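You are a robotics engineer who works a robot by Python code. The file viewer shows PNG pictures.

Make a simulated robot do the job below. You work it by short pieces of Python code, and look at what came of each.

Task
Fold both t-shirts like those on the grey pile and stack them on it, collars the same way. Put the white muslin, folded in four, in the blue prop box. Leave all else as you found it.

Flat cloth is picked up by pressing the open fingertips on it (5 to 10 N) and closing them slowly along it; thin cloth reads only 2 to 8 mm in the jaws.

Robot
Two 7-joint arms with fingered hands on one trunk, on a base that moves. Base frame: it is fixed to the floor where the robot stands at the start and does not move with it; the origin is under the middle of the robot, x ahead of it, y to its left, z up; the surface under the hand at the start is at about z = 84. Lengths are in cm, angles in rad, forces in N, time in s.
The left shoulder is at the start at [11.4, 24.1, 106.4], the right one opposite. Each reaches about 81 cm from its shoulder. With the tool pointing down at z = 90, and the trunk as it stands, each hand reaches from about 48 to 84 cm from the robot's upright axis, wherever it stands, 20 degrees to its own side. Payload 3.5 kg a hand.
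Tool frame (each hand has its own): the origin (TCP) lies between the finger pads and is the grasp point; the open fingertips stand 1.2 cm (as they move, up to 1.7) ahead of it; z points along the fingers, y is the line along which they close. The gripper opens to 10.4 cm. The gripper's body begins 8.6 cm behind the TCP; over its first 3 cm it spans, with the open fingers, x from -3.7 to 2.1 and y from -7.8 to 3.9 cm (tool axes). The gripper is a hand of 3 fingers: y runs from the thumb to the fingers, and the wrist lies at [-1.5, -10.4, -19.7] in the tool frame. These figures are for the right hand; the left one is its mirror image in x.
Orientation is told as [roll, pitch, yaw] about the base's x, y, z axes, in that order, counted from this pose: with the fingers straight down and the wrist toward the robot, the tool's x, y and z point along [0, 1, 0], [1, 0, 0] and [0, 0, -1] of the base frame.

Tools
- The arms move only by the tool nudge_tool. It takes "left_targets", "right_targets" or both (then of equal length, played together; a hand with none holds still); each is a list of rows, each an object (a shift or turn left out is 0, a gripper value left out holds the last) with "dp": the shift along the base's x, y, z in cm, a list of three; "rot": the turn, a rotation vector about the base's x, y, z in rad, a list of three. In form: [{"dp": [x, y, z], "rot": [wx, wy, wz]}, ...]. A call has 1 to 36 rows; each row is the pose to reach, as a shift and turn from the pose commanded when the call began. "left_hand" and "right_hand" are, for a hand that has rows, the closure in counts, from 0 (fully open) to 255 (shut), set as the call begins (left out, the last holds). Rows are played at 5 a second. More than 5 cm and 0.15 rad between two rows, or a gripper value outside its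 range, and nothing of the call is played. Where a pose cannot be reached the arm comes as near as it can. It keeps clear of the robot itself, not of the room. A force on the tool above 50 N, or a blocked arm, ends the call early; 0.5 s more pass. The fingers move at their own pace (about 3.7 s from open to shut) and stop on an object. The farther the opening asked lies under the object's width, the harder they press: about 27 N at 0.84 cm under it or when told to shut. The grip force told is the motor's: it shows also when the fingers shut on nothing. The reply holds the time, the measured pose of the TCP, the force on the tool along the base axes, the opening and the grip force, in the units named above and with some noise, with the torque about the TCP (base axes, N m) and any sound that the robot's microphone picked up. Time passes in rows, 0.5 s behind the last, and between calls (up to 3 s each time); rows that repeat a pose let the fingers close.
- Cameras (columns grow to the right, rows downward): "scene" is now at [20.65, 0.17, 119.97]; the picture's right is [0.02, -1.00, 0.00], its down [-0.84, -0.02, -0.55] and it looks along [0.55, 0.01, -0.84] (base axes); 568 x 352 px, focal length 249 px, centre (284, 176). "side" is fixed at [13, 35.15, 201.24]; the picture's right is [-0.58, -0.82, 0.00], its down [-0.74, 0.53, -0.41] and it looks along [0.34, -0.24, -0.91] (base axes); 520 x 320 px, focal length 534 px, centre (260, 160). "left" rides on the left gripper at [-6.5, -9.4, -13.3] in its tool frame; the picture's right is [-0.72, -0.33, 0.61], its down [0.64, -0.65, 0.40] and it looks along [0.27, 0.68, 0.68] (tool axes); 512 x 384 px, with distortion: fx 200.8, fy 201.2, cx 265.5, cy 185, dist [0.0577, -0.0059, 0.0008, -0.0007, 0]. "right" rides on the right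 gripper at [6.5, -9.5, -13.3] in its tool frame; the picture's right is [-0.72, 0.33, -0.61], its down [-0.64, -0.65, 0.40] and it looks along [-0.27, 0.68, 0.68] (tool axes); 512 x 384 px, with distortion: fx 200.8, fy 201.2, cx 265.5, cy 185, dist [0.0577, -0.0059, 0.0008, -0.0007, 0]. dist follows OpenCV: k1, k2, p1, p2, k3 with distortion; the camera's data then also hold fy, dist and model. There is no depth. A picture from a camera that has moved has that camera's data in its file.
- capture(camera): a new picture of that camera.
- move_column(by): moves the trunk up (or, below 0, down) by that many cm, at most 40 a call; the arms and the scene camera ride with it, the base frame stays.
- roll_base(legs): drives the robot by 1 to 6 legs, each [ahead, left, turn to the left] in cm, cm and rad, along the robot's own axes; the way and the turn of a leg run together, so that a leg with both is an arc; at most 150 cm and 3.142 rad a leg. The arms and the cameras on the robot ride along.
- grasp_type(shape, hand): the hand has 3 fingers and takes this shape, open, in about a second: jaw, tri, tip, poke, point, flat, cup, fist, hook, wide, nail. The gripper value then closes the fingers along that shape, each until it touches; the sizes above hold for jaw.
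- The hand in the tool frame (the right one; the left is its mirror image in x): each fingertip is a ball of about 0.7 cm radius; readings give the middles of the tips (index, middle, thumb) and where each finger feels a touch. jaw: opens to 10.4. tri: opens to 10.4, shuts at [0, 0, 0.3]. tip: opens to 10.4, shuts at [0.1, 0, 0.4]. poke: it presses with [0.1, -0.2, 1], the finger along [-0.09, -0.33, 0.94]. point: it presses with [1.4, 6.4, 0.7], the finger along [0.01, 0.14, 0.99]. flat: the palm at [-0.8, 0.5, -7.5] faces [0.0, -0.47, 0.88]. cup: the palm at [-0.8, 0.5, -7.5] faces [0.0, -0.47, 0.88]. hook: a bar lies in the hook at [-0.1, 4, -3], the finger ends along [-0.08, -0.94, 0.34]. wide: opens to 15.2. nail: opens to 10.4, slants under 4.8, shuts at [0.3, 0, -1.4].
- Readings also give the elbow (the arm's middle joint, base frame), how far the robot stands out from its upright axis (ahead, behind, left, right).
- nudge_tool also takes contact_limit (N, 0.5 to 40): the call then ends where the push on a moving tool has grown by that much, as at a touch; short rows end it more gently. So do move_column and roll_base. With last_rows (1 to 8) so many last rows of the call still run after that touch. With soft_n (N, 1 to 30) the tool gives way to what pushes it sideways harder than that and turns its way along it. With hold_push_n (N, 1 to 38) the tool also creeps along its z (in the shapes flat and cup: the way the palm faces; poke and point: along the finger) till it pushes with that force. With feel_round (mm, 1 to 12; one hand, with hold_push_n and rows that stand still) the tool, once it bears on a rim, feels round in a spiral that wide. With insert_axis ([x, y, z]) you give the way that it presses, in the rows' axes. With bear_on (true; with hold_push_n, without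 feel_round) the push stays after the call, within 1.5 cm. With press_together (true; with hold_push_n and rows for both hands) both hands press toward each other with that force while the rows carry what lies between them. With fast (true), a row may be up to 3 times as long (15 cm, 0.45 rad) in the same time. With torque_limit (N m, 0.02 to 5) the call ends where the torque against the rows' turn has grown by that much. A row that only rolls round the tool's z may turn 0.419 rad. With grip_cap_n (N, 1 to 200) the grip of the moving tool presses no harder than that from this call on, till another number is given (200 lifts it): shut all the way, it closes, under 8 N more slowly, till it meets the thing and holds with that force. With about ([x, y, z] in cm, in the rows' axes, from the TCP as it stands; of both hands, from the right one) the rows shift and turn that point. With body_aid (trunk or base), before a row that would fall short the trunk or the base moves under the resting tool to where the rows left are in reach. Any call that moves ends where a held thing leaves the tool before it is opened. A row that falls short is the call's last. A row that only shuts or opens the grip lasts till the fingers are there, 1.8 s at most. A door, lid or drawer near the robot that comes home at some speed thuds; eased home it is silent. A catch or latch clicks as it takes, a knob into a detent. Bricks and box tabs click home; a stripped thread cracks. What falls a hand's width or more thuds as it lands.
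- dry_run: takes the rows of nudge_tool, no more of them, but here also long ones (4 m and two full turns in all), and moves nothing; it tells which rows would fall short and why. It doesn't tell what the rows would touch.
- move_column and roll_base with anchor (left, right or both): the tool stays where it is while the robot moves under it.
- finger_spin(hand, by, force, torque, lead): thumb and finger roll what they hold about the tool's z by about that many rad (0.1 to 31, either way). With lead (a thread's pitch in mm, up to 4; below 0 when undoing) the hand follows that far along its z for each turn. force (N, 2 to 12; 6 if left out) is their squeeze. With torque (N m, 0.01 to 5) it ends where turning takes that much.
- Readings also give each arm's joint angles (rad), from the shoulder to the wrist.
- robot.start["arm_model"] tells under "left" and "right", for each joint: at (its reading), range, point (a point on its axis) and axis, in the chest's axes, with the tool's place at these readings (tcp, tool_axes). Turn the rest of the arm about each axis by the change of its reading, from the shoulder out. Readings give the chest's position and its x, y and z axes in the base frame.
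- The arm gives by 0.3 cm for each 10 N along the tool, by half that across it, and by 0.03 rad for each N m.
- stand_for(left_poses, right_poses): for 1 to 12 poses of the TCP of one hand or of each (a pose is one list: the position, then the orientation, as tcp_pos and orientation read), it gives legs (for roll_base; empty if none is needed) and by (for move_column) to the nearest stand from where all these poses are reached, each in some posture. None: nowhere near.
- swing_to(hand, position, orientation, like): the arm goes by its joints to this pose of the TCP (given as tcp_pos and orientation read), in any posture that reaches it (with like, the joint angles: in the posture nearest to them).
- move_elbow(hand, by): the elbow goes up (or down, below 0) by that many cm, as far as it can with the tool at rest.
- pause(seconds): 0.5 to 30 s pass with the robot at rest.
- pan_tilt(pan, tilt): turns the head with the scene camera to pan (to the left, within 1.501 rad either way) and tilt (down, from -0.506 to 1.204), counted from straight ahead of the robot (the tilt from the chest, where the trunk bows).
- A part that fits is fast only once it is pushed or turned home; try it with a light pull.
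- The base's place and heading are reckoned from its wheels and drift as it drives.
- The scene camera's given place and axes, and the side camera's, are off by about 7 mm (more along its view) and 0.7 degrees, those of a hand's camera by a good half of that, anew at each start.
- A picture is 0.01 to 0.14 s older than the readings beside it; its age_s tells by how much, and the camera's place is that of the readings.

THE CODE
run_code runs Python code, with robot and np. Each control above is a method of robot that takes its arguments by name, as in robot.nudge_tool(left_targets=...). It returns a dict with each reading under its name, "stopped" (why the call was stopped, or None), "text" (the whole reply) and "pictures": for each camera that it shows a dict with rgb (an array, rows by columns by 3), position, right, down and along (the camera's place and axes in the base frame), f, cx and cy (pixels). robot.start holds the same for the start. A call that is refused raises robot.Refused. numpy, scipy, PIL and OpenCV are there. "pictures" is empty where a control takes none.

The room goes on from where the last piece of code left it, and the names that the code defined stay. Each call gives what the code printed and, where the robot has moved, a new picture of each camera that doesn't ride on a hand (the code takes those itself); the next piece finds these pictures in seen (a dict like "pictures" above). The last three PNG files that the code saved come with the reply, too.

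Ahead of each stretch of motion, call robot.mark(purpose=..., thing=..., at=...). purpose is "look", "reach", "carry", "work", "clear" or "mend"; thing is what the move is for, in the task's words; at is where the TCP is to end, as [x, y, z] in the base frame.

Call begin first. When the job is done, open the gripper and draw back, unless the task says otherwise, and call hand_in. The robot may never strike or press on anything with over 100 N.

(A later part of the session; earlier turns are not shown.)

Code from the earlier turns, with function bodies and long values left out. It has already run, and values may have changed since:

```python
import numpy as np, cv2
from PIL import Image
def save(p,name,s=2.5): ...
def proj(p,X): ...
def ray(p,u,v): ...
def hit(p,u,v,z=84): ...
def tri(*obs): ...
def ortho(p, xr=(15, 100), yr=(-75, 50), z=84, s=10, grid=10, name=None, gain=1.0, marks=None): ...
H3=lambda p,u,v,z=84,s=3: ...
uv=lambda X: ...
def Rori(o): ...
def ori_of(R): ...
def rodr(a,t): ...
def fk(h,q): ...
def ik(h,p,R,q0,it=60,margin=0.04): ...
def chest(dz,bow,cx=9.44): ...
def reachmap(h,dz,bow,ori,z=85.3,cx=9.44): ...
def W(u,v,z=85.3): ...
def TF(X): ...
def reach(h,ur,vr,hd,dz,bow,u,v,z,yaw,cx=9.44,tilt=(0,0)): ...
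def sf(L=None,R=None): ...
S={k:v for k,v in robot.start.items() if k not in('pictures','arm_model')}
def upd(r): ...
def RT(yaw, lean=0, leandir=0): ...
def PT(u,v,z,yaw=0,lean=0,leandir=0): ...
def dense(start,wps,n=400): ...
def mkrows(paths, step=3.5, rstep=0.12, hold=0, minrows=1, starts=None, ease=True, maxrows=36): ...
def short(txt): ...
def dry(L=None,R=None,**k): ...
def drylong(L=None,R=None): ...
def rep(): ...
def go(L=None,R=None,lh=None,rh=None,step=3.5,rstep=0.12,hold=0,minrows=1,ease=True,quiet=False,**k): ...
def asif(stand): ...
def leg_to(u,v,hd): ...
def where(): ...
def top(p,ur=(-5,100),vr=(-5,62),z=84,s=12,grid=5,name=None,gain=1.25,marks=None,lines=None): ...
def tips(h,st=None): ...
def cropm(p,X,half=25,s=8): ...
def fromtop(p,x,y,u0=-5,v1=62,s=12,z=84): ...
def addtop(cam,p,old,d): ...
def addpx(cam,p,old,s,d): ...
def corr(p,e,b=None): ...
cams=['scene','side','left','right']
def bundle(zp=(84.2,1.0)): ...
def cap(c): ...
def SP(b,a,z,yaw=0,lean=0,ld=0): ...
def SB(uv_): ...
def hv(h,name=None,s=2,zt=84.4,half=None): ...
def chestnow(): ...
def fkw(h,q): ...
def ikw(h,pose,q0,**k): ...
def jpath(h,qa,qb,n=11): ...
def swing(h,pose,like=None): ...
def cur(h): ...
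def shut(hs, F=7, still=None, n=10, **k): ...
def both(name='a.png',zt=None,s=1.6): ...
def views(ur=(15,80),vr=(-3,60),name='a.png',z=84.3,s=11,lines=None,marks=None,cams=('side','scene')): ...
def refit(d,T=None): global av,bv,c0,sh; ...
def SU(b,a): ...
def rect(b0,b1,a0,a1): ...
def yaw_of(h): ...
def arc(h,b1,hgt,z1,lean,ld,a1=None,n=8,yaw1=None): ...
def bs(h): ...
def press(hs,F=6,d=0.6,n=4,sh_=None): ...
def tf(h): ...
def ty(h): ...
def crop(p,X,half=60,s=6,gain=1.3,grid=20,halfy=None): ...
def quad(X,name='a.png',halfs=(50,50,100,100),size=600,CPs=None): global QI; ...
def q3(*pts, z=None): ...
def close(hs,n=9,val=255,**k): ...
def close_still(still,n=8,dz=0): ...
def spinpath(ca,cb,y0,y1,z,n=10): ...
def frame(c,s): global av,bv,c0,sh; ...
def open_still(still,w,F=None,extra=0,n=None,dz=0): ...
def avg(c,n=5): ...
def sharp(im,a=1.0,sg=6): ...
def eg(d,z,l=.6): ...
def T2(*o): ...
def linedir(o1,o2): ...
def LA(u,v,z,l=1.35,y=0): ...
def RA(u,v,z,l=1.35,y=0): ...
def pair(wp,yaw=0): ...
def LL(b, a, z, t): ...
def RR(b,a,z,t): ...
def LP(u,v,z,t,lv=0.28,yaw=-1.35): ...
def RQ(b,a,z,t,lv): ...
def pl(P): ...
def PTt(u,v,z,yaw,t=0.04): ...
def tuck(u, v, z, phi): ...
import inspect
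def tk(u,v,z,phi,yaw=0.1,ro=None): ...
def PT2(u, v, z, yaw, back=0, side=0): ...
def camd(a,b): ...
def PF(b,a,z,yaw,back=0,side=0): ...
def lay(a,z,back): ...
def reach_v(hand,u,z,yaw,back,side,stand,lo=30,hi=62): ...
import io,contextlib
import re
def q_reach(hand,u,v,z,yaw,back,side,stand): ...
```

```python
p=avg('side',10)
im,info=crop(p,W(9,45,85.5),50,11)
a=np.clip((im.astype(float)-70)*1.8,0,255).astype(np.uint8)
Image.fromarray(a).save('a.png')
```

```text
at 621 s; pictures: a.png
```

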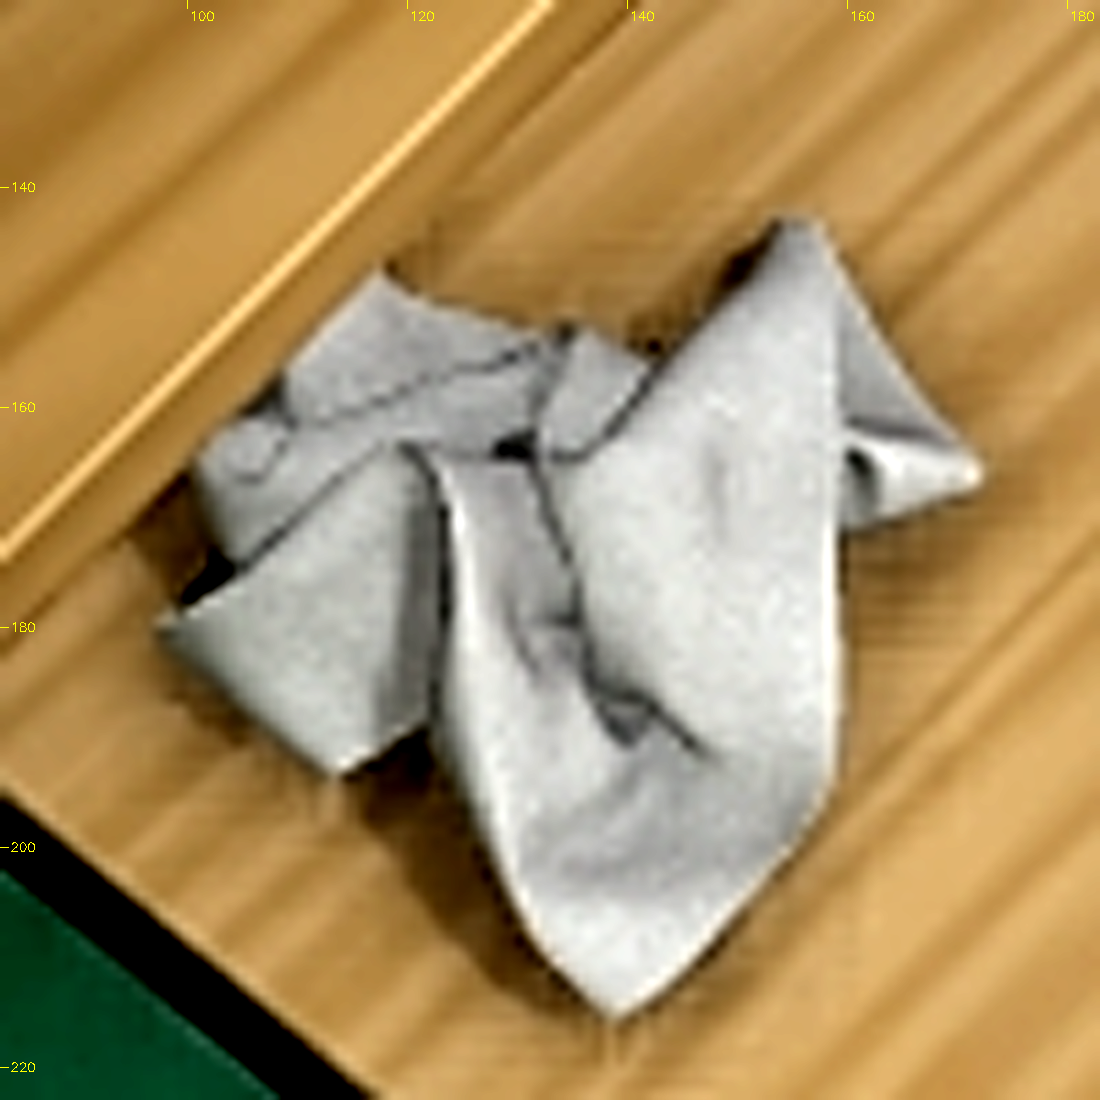

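```python
print(TF(np.array([0,0,0.])))
robot.mark(purpose='reach',thing='white muslin',at=[float(x) for x in W(5,38,88)])
upd(robot.roll_base(legs=[leg_to(20,-28,0)]));rep();where()
upd(robot.move_column(by=-7));rep();where()
CP={c:avg(c,4) for c in cams}
quad(W(9,45,86),'a.png',halfs=(55,55,90,60),size=650)
```

```text
[ 19.00306697 -30.14520602   0.        ]
left uvz [ 12.3  31.3 102. ] rpy [-0.15  0.07  0.11] F [1.2, 0.2, 0.3] w 3.95 gF 0.0 q [ 1.45  0.39 -1.29  1.52  0.87 -1.41  1.23] elb [-14.   6. 118.]
right uvz [ 27.1  32.9 103. ] rpy [ 0.05 -0.    0.42] F [0.0, -0.4, 0.3] w 4.39 gF 0.1 q [ 1.14  0.27 -0.72  1.47  0.71 -1.47  0.34] elb [ 50.   5. 110.]
t 624.4 stopped None
robot u,v,hd [ 19.1 -27.5] 0.005 chest [6.16, 1.46, 123.41] [0.9525, 0.2856, -0.1059] out [67.0, 24.0, 40.0, 38.0]
left uvz [12.2 31.3 95.2] rpy [-0.15  0.07  0.11] F [0.8, 0.9, 0.1] w 3.95 gF 0.1 q [ 1.18  0.26 -0.82  1.63  0.54 -1.69  1.  ] elb [-11.   6. 102.]
right uvz [27.1 32.8 96.2] rpy [ 0.05 -0.01  0.42] F [-0.4, -0.4, -0.4] w 4.39 gF 0.0 q [ 1.1   0.22 -0.59  1.58  0.6  -1.58  0.3 ] elb [ 48.   6. 100.]
t 625.9 stopped None
robot u,v,hd [ 19.1 -27.5] 0.005 chest [8.04, 2.03, 116.49] [0.9452, 0.2834, -0.1619] out [67.0, 24.0, 37.0, 36.0]
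at 626 s; pictures: scene, side, a.png
```

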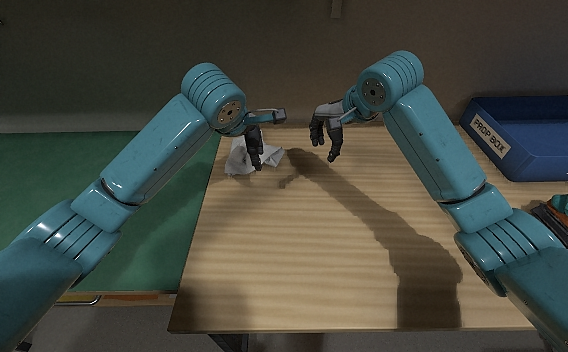

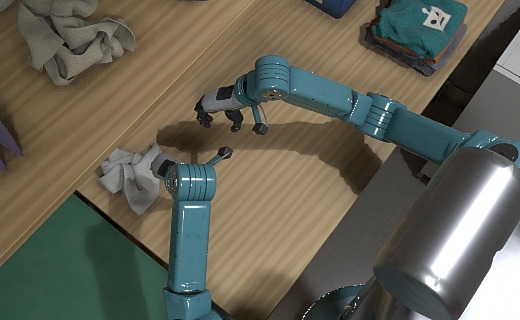

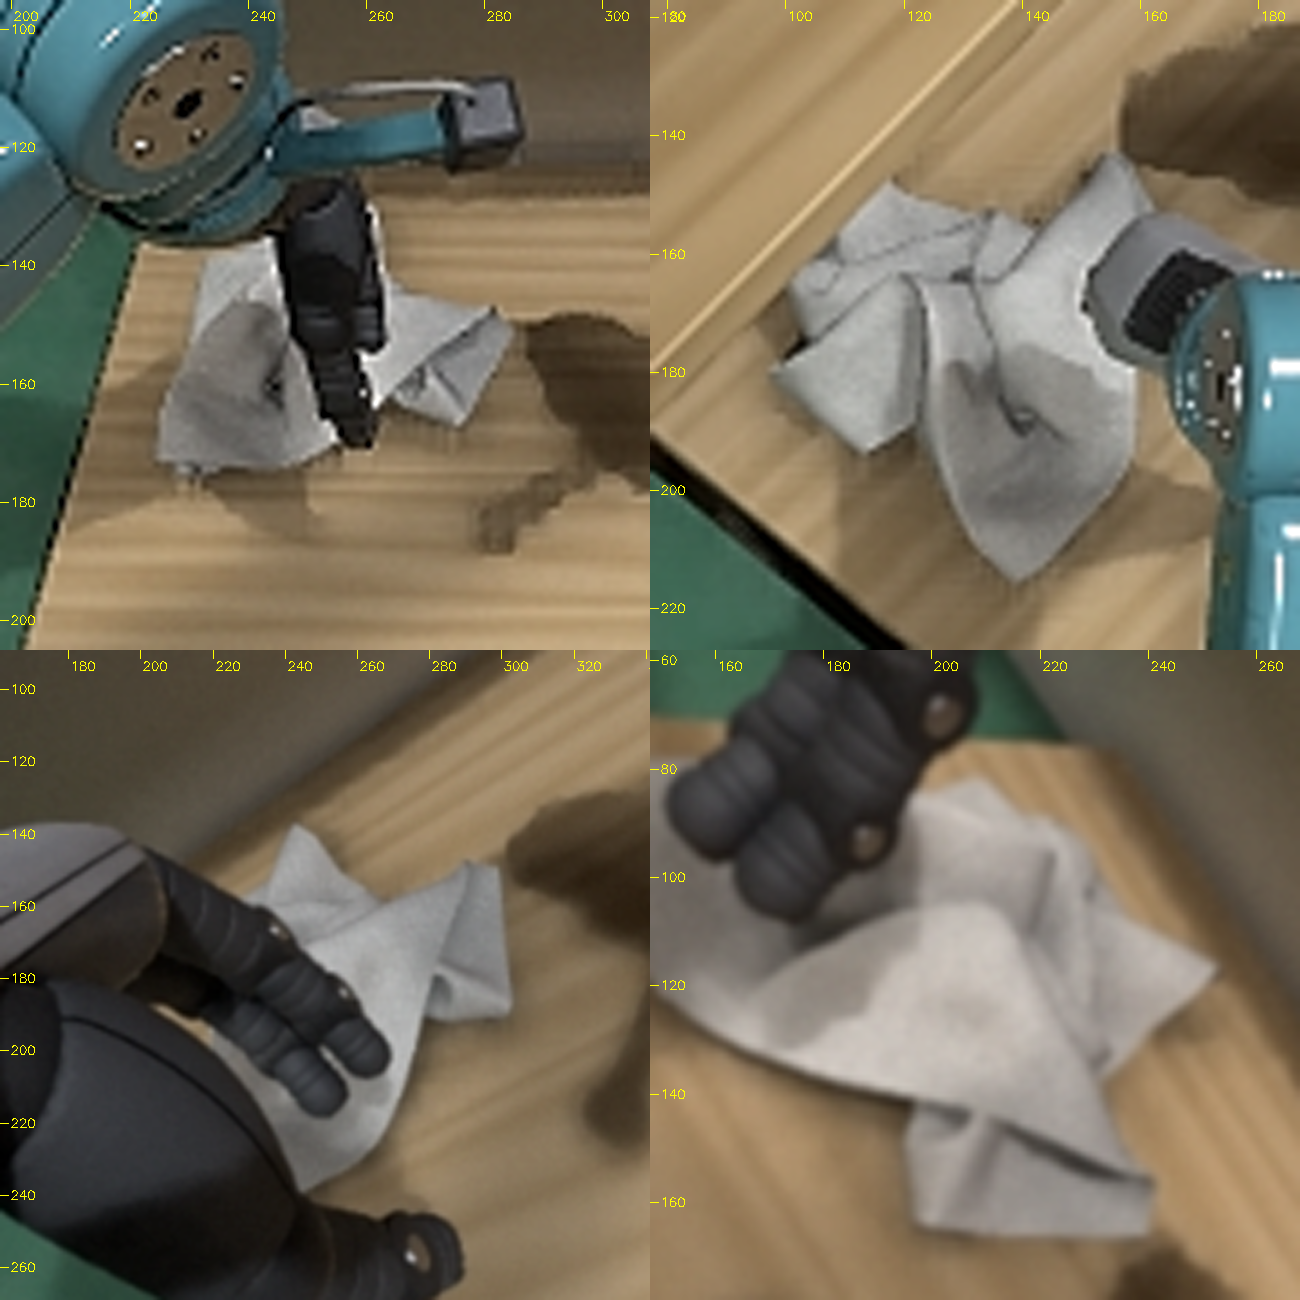

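```python
L=[PT2(6,33.5,93.5,0.0,0.05,-0.08),PT2(2.0,36,91.5,-0.15,0.0,0)]
r=dry(L,step=2.5)
if 'every row' in r['text']: go(L,lh=170,step=2.5)
CP={c:avg(c,5) for c in cams}
quad(W(8,43,86),'a.png',halfs=(55,55,100,60),size=650)
```

```text
6 rows: every row is in reach
left uvz [ 2.1 36.1 91.3] rpy [ 0.    0.   -0.14] F [0.8, -1.0, 0.2] w 3.59 gF 0.1 q [ 1.15  0.46 -0.81  1.5   0.64 -1.39  0.54] elb [-16.   4. 102.]
right uvz [27.1 32.9 96. ] rpy [ 0.05 -0.01  0.42] F [-0.1, -1.1, -0.3] w 4.39 gF 0.0 q [ 1.1   0.22 -0.59  1.58  0.61 -1.58  0.3 ] elb [ 48.   6. 100.]
t 627.5 stopped None
  > left joints allow a turn about the tool's z of: [1.396, -1.745]
at 627 s; pictures: scene, side, a.png
```

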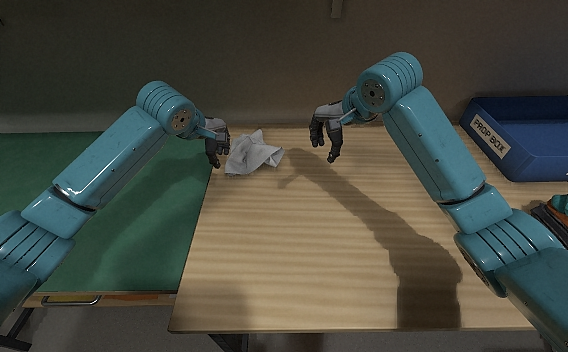

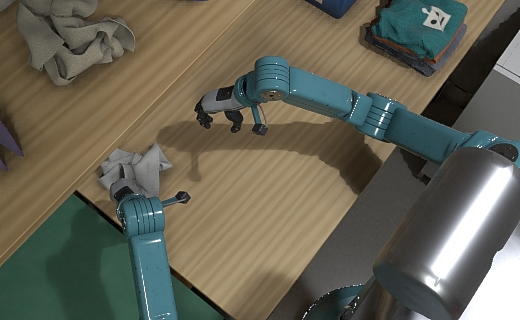

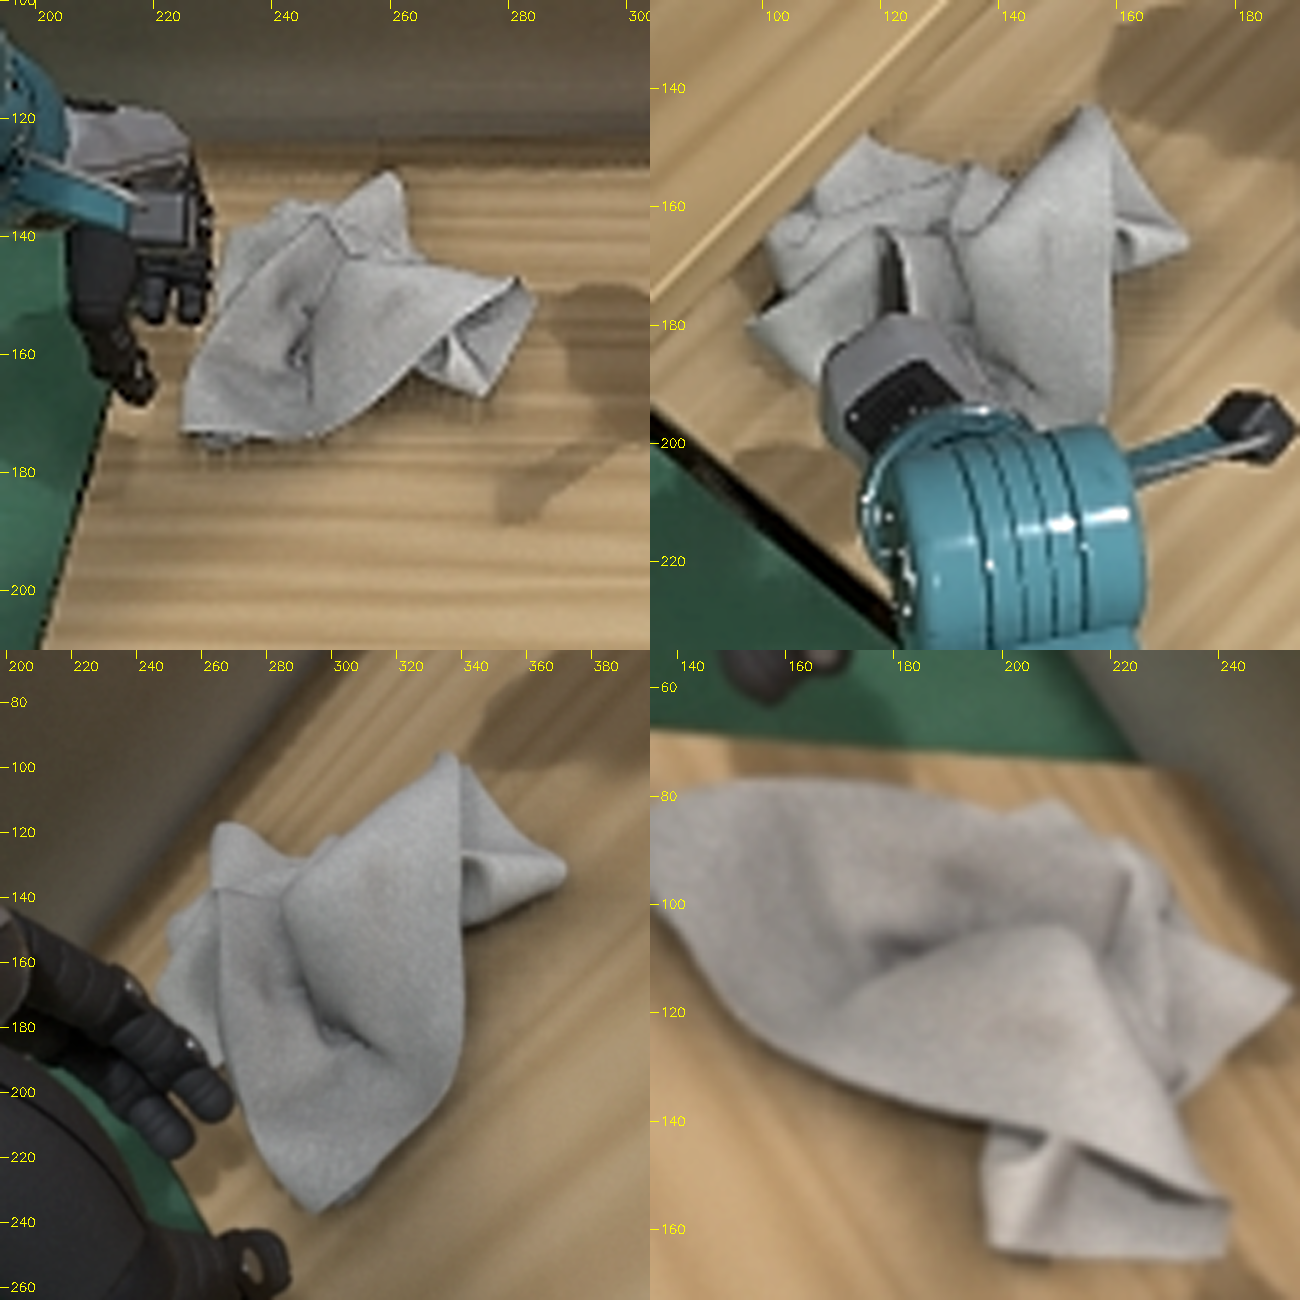

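```python
print('tip',q3((183,432),(318,1213)),'ridge top',q3((322,213),(215,888),(890,228),(1130,868)))
print('R fold',q3((517,279),(447,752),(1095,105),(1228,1200)),'R low',q3((487,397),(566,872),(1188,241),(990,1250)))
print('far corner',q3((388,171),(228,822),(868,135),(1291,990)))
print('dimple',q3((300,355),(330,1035),(880,945)))
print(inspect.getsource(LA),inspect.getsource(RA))
top(CP['left'],(-3,22),(30,58),z=85.3,s=25,name='a.png')
```

```text
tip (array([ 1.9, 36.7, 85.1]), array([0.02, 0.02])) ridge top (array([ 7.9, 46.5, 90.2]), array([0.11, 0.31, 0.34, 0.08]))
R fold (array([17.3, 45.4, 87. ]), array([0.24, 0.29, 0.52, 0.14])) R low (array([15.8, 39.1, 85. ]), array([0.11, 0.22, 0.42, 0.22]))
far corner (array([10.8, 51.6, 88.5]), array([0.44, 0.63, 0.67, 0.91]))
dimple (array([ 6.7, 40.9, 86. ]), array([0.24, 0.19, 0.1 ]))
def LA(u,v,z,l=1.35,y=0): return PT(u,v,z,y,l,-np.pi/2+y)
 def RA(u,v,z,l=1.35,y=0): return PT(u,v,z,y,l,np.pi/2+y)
at 627 s; pictures: a.png
```

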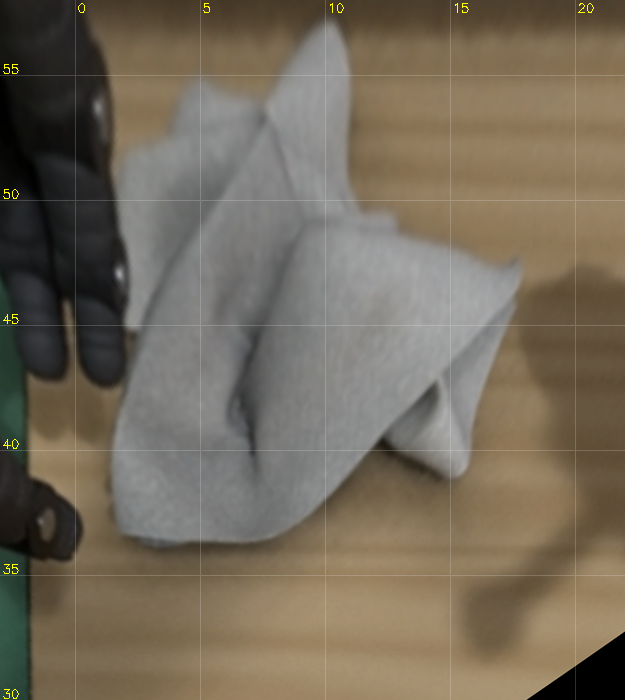

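```python
ims=[]
for c,hf in (('left',45),('scene',20)):
    p=avg(c,12)
    im,info=crop(p,W(4,39,85.5),hf,400/hf)
    ims.append(np.clip((im[:800,:800].astype(float)-60)*2.0,0,255).astype(np.uint8))
Image.fromarray(np.hstack(ims)).save('a.png')
```

```text
at 627 s; pictures: a.png
```

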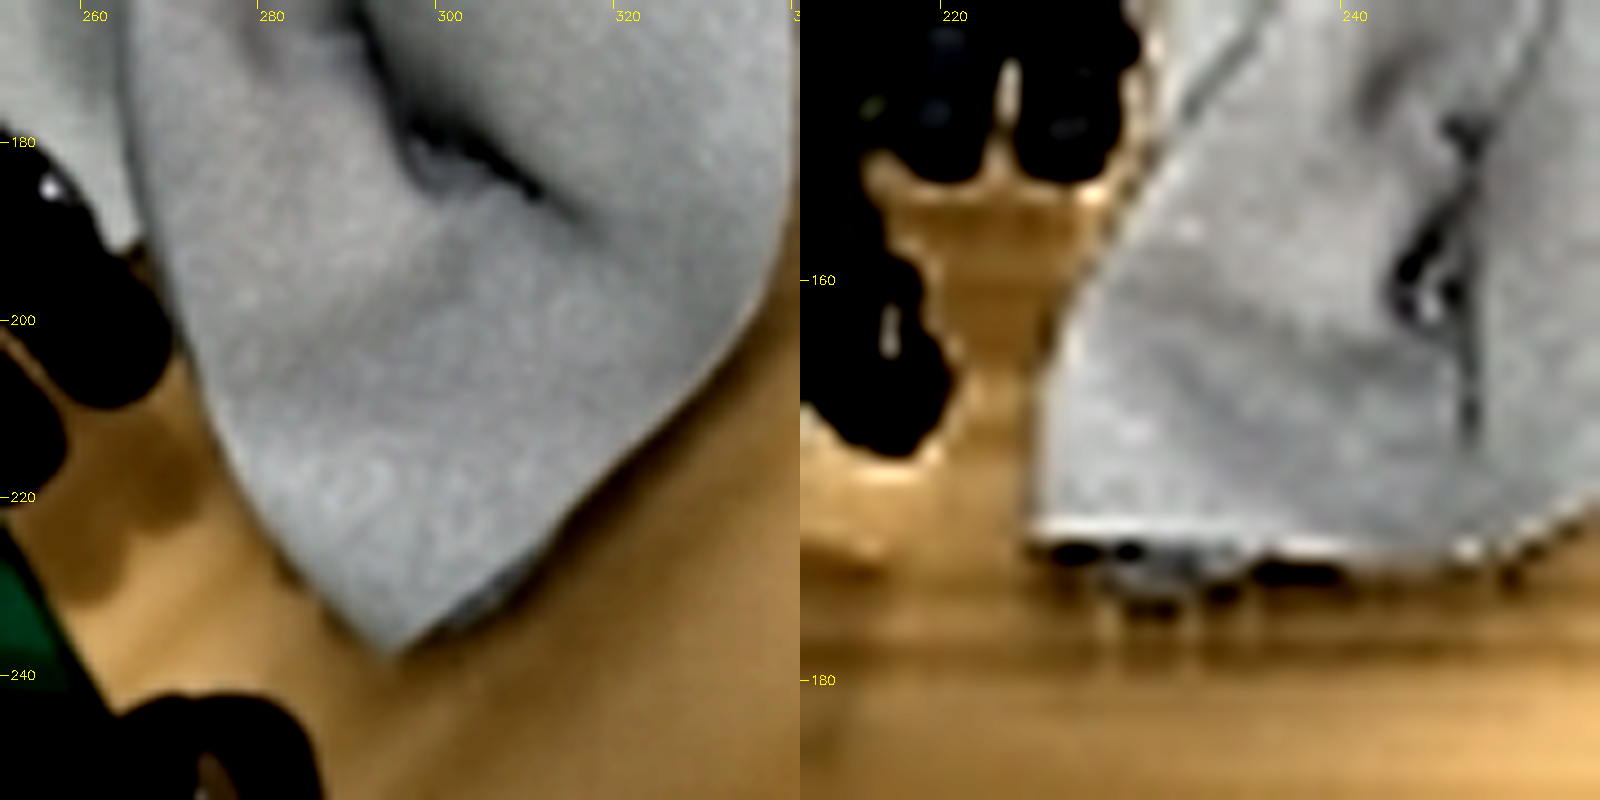

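```python
import builtins
import cv2
pl_=avg('left',8);ps_=avg('scene',8);pr_=avg('right',8)
def mask(p):
    a=p['rgb'].astype(float);return ((a[...,2]/(a[...,0]+1)>0.86)&(a.mean(2)>85)).astype(np.uint8)
# points along the left and front edge in the left camera (pixel coords)
edge=[(295,237),(287.5,231),(279.5,221),(274,211),(270.5,201),(266,189),(305,231),(316,219),(327,208),(337,195)]
for name,p in (('scene',ps_),('right',pr_)):
    m=mask(p)
    for e in edge:
        s=''
        for z in np.arange(84,89.1,0.25):
            X=hit(pl_,e[0],e[1],z);x,y=proj(p,X)[:2] if np.ndim(proj(p,X))==1 else proj(p,X)[0]
            s+='#' if m[int(round(y)),int(round(x))] else '.'
        print(name,e,TF(hit(pl_,e[0],e[1],85.3)).round(1),s)
```

```text
scene (295, 237) [ 1.9 36.7 85.3] ......###############
scene (287.5, 231) [ 1.6 37.9 85.3] .....................
scene (279.5, 221) [ 1.5 39.7 85.3] #########............
scene (274, 211) [ 1.6 41.4 85.3] ###############......
scene (270.5, 201) [ 2.1 42.9 85.3] ############.........
scene (266, 189) [ 2.6 45.1 85.3] #####################
scene (305, 231) [ 3.1 36.4 85.3] .........############
scene (316, 219) [ 4.9 36.5 85.3] .....################
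scene (327, 208) [ 6.5 36.5 85.3] .....################
scene (337, 195) [ 8.2 36.7 85.3] ......###############
right (295, 237) [ 1.9 36.7 85.3] #####................
right (287.5, 231) [ 1.6 37.9 85.3] ######...............
right (279.5, 221) [ 1.5 39.7 85.3] #########............
right (274, 211) [ 1.6 41.4 85.3] ############.........
right (270.5, 201) [ 2.1 42.9 85.3] ##############.......
right (266, 189) [ 2.6 45.1 85.3] #################....
right (305, 231) [ 3.1 36.4 85.3] #####................
right (316, 219) [ 4.9 36.5 85.3] ################.....
right (327, 208) [ 6.5 36.5 85.3] ..###################
right (337, 195) [ 8.2 36.7 85.3] ....#################
at 627 s; pictures: none, as the robot has not moved
```

```python
yw=-1.1
def LB(u,v,z,yaw,lean): return PT(u,v,z,yaw,lean,yaw)
L=[LB(1.8,37.4,89.6,-0.75,0.22),LB(1.9,38.0,86.4,yw,0.35)]
r=dry(L,step=1.5)
if 'every row' in r['text']:
    robot.mark(purpose='reach',thing='white muslin, corner',at=[float(x) for x in L[-1][0]])
    go(L,lh=174,step=1.5)
print([TF(t).round(1) for t in tips('left')])
CP={c:avg(c,3) for c in cams}
quad(W(4,39,86),'a.png',halfs=(35,45,90,45),size=650)
```

```text
11 rows: every row is in reach
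left uvz [ 1.9 38.  86.4] rpy [ 0.   -0.35 -1.1 ] F [1.5, 0.6, 0.3] w 3.42 gF 0.0 q [ 1.1   0.43 -0.61  0.91  1.6  -1.11 -1.13] elb [-16.   4. 101.]
right uvz [27.1 32.9 96.1] rpy [ 0.05 -0.01  0.42] F [0.0, -1.3, 0.1] w 4.39 gF 0.1 q [ 1.1   0.22 -0.59  1.58  0.61 -1.58  0.3 ] elb [ 48.   6. 100.]
t 630.3 stopped None
  > left joints allow a turn about the tool's z of: [0.349, -2.967]
[array([ 4.3, 38.5, 86.9]), array([ 3.6, 40.1, 86.9]), array([ 0. , 37. , 85.4])]
at 630 s; pictures: scene, side, a.png
```

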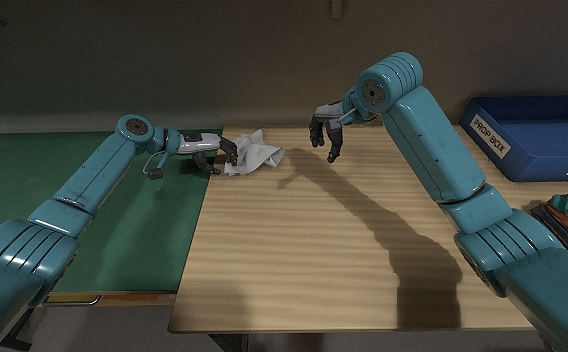

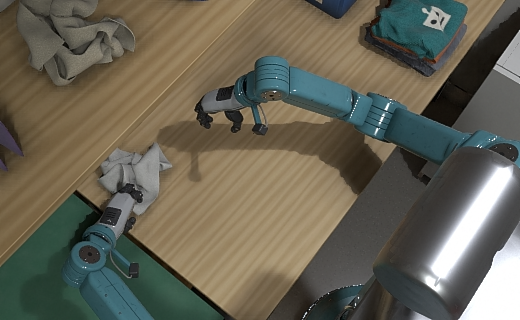

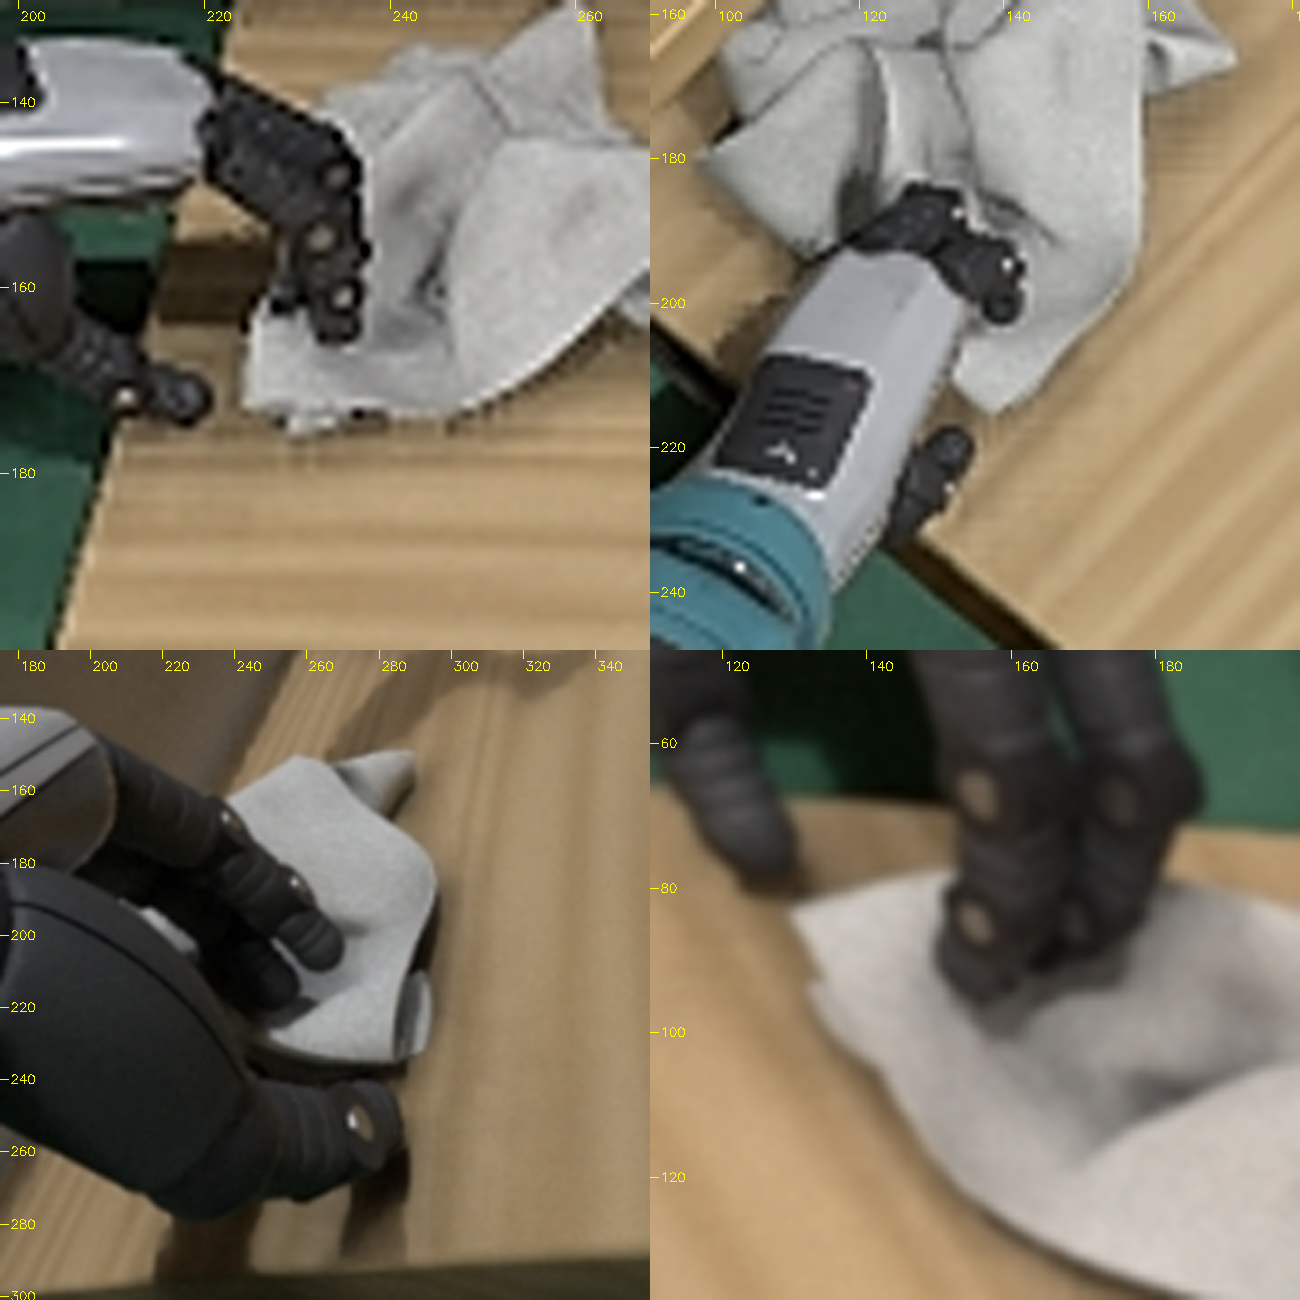

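```python
go(L=[LB(1.9,38.0,85.85,yw,0.35)],step=0.4,quiet=True)
print([TF(t).round(1) for t in tips('left')],S['left_force'])
go(L=[LB(3.0,38.55,85.5,yw,0.35)],lh=255,minrows=6,hold=2,ease=False)
CP={c:avg(c,3) for c in cams}
quad(W(4,39,86),'a.png',halfs=(35,45,90,45),size=650)
```

```text
[array([ 4.2, 38.6, 86.5]), array([ 3.5, 40.1, 86.5]), array([-0.1, 37. , 84.9])] [0.7, 1.7, 4.2]
left uvz [ 3.  38.6 85.5] rpy [ 0.   -0.35 -1.1 ] F [-0.2, 1.8, 3.3] w 0.0 gF 27.2 q [ 1.11  0.39 -0.62  0.85  1.59 -1.09 -1.16] elb [-15.   5. 101.]
right uvz [27.1 32.8 96. ] rpy [ 0.05 -0.01  0.42] F [-0.1, -1.2, -0.1] w 4.39 gF 0.2 q [ 1.1   0.22 -0.59  1.58  0.61 -1.58  0.3 ] elb [ 48.   6. 100.]
t 633.2 stopped None
  > left_mean force: [-0.22, 1.79, 3.73]
  > left_touch: [-, -, [-0.28, -1.25, 1.34]]
  > right_mean force: [0.0, -1.0, -0.02]
  > left joints allow a turn about the tool's z of: [0.175, -2.793]
at 637 s; pictures: scene, side, a.png
```

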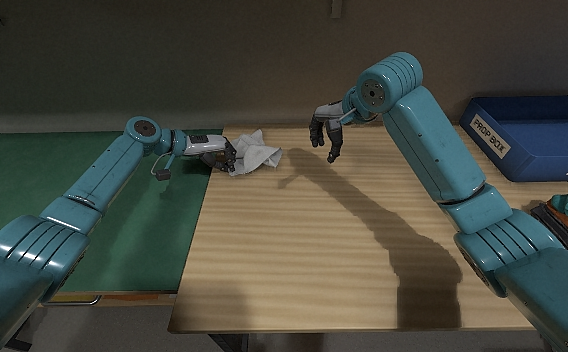

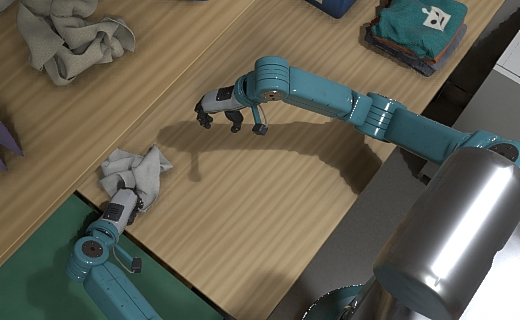

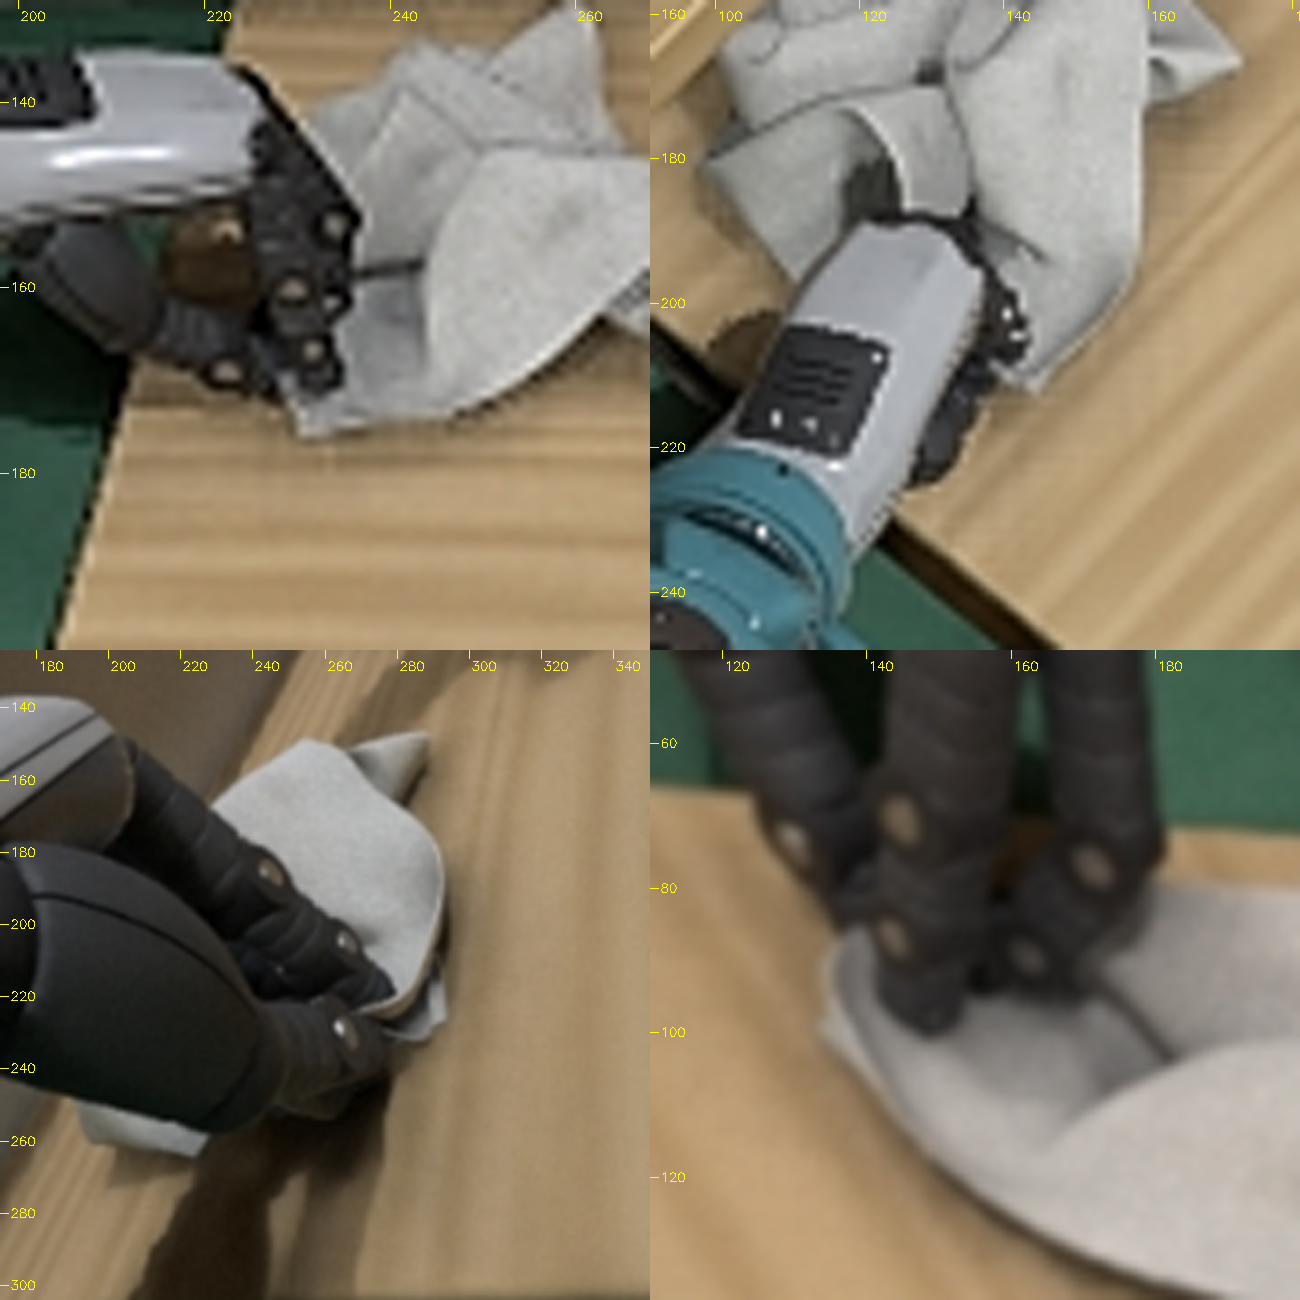

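```python
robot.mark(purpose='work',thing='white muslin, lifting by a corner to shake it out',at=[float(x) for x in W(12,14,128)])
go(L=[LB(3.1,38.4,88,yw,0.35),LB(3.8,36.5,93,yw+0.05,0.38)],step=1.3)
CP={c:avg(c,3) for c in cams}
quad(W(5,39,89),'a.png',halfs=(45,55,110,60),size=650)
```

```text
left uvz [ 3.8 36.5 92.9] rpy [-0.   -0.38 -1.05] F [2.2, 0.8, -0.9] w 0.0 gF 27.1 q [ 1.09  0.54 -0.65  1.25  1.54 -1.06 -0.8 ] elb [-19.   3. 102.]
right uvz [27.1 32.9 96. ] rpy [ 0.05 -0.01  0.42] F [-0.4, -0.4, -0.8] w 4.39 gF 0.1 q [ 1.1   0.22 -0.59  1.59  0.61 -1.58  0.3 ] elb [ 48.   6. 100.]
t 638.6 stopped None
  > left joints allow a turn about the tool's z of: [0.698, -3.142]
at 641 s; pictures: scene, side, a.png
```

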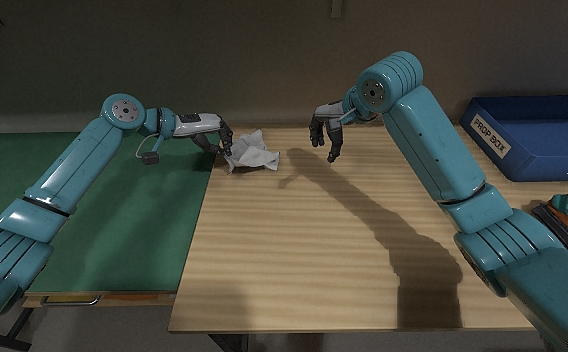

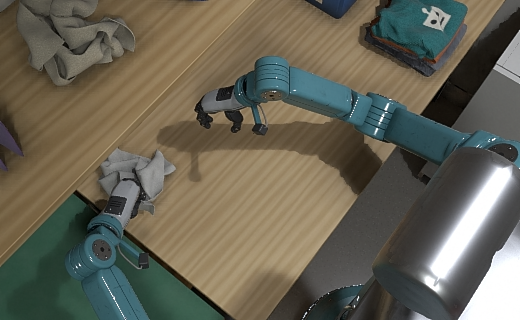

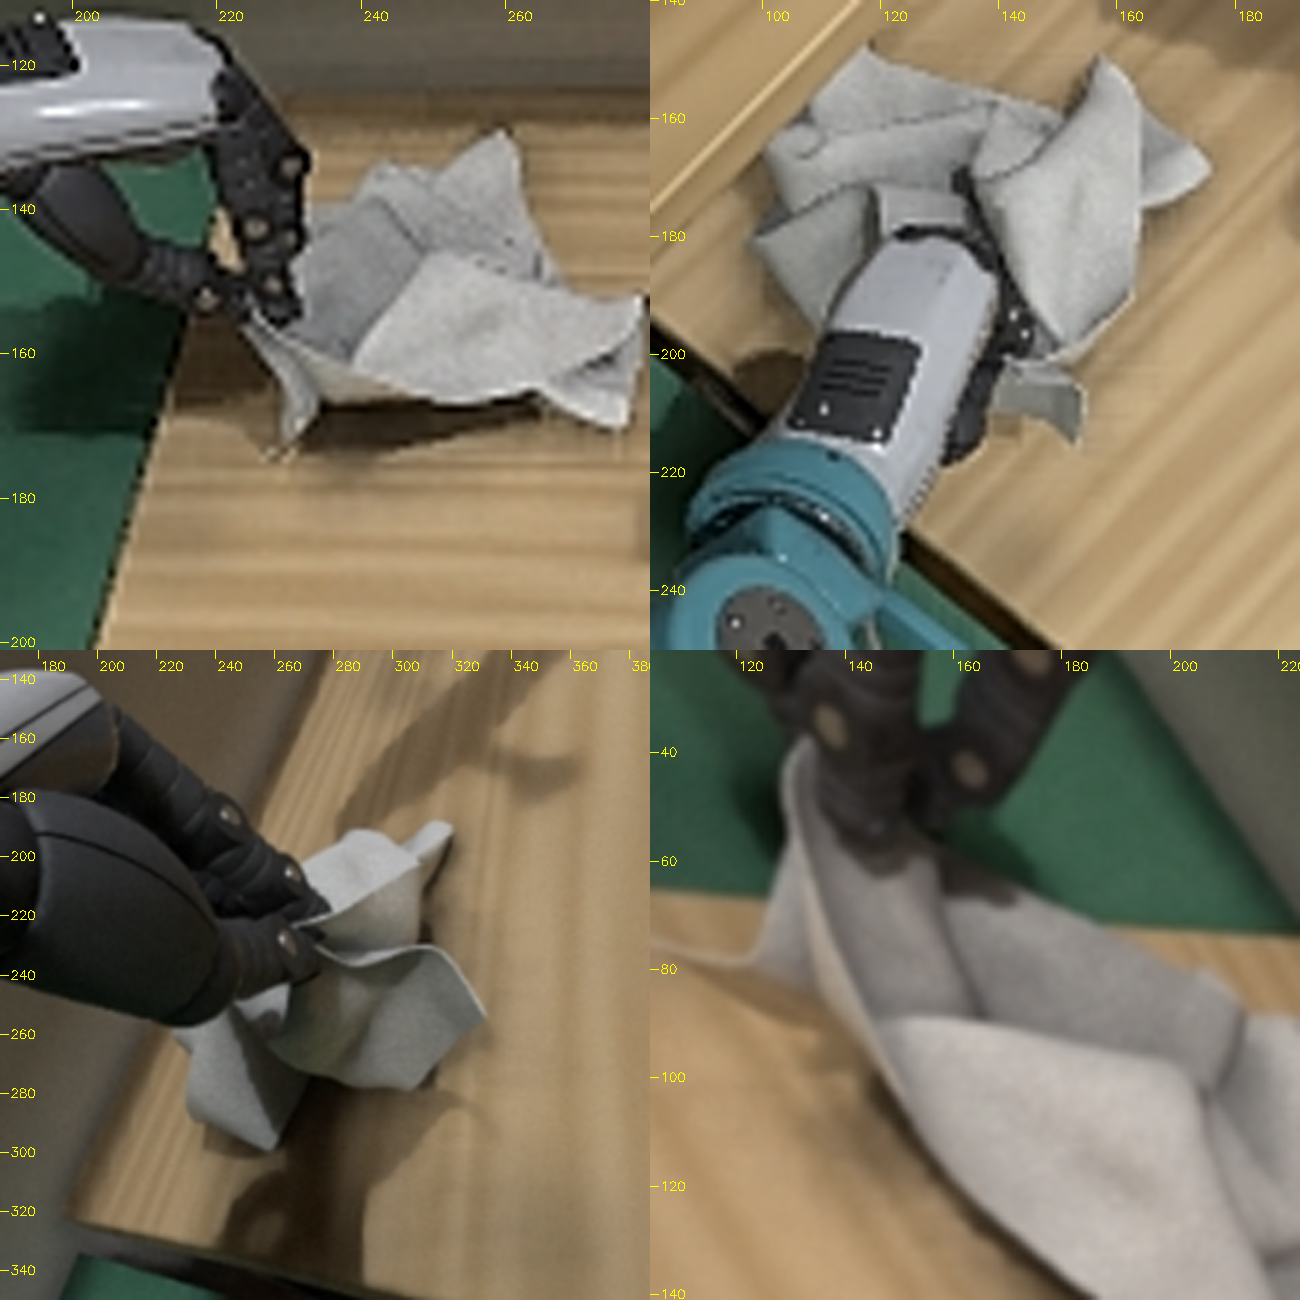

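```python
L=[LB(7,28,103,-1.05,0.45),LB(11,21,116,-1.1,0.6),LB(13,19,126,-1.15,0.75)]
r=dry(L,step=3.5)
if 'every row' in r['text']: go(L,step=3.5,hold=2)
CP={c:avg(c,3) for c in cams}
quad(W(13,19,106),'a.png',halfs=(150,110,190,190),size=650)
```

```text
14 rows: every row is in reach
left uvz [ 13.1  19.  126.1] rpy [-0.01 -0.75 -1.14] F [1.5, 2.4, -1.1] w 0.0 gF 26.8 q [ 1.42  0.62 -0.46  2.    1.57 -1.12  0.1 ] elb [-21.   5. 110.]
right uvz [27.1 32.9 96. ] rpy [ 0.05 -0.01  0.42] F [-0.7, 0.0, 0.7] w 4.39 gF 0.1 q [ 1.1   0.22 -0.59  1.58  0.61 -1.58  0.3 ] elb [ 48.   6. 100.]
t 644.0 stopped None
  > left_mean force: [1.58, 2.24, -0.5]
  > right_mean force: [-0.75, 0.13, 0.35]
  > left joints allow a turn about the tool's z of: [2.967, -3.491]
Traceback (most recent call last):
  File "code229", line 5, in <module>
    quad(W(13,19,106),'a.png',halfs=(150,110,190,190),size=650)
    ~~~~^^^^^^^^^^^^^^^^^^^^^^^^^^^^^^^^^^^^^^^^^^^^^^^^^^^^^^^
  File "code34", line 16, in quad
    im,info=crop(CPs[c],X,hf,size/2/hf);ims.append(im[:size,:size]);QI[c]=(CPs[c],info,(k%2)*size,(k//2)*size)
            ~~~~^^^^^^^^^^^^^^^^^^^^^^^
  File "code34", line 4, in crop
    m=proj(p,X);hy=halfy or half;x0,y0=int(m[0]-half),int(m[1]-hy)
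                                       ~~~^^^^^^^^^^^
ValueError: cannot convert float NaN to integer
at 647 s; pictures: scene, side
```

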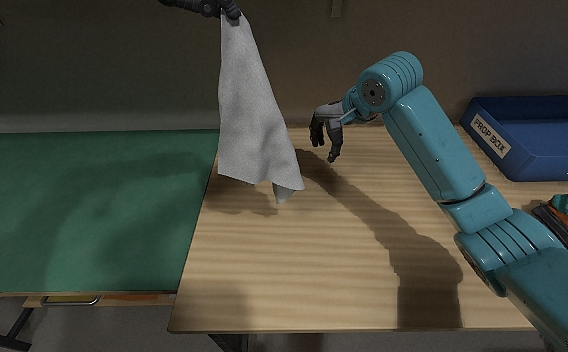

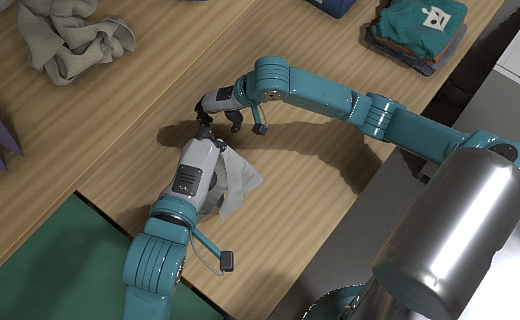

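```python
def quadx(specs,name='a.png',size=650):
    # specs: {cam:(x,y,half)} in pixels
    global QI
    ims=[];QI={}
    for k,c in enumerate(cams):
        x,y,hf=specs[c];p=CP[c];x0,y0=int(x-hf),int(y-hf);s=size/2/hf
        M=np.array([[s,0,-x0*s+(s-1)/2*0],[0,s,-y0*s]],float)
        im=cv2.warpAffine(p['rgb'],M,(size,size),flags=cv2.INTER_CUBIC);im=np.clip(im*1.3,0,255).astype(np.uint8)
        ims.append(im);QI[c]=(p,(x0,y0,s),(k%2)*size,(k//2)*size)
    Image.fromarray(np.vstack([np.hstack(ims[:2]),np.hstack(ims[2:])])).save(name)
quadx({'scene':(255,105,110),'side':(225,180,60),'left':(300,230,200),'right':(200,190,200)})
```

```text
at 647 s; pictures: a.png
```

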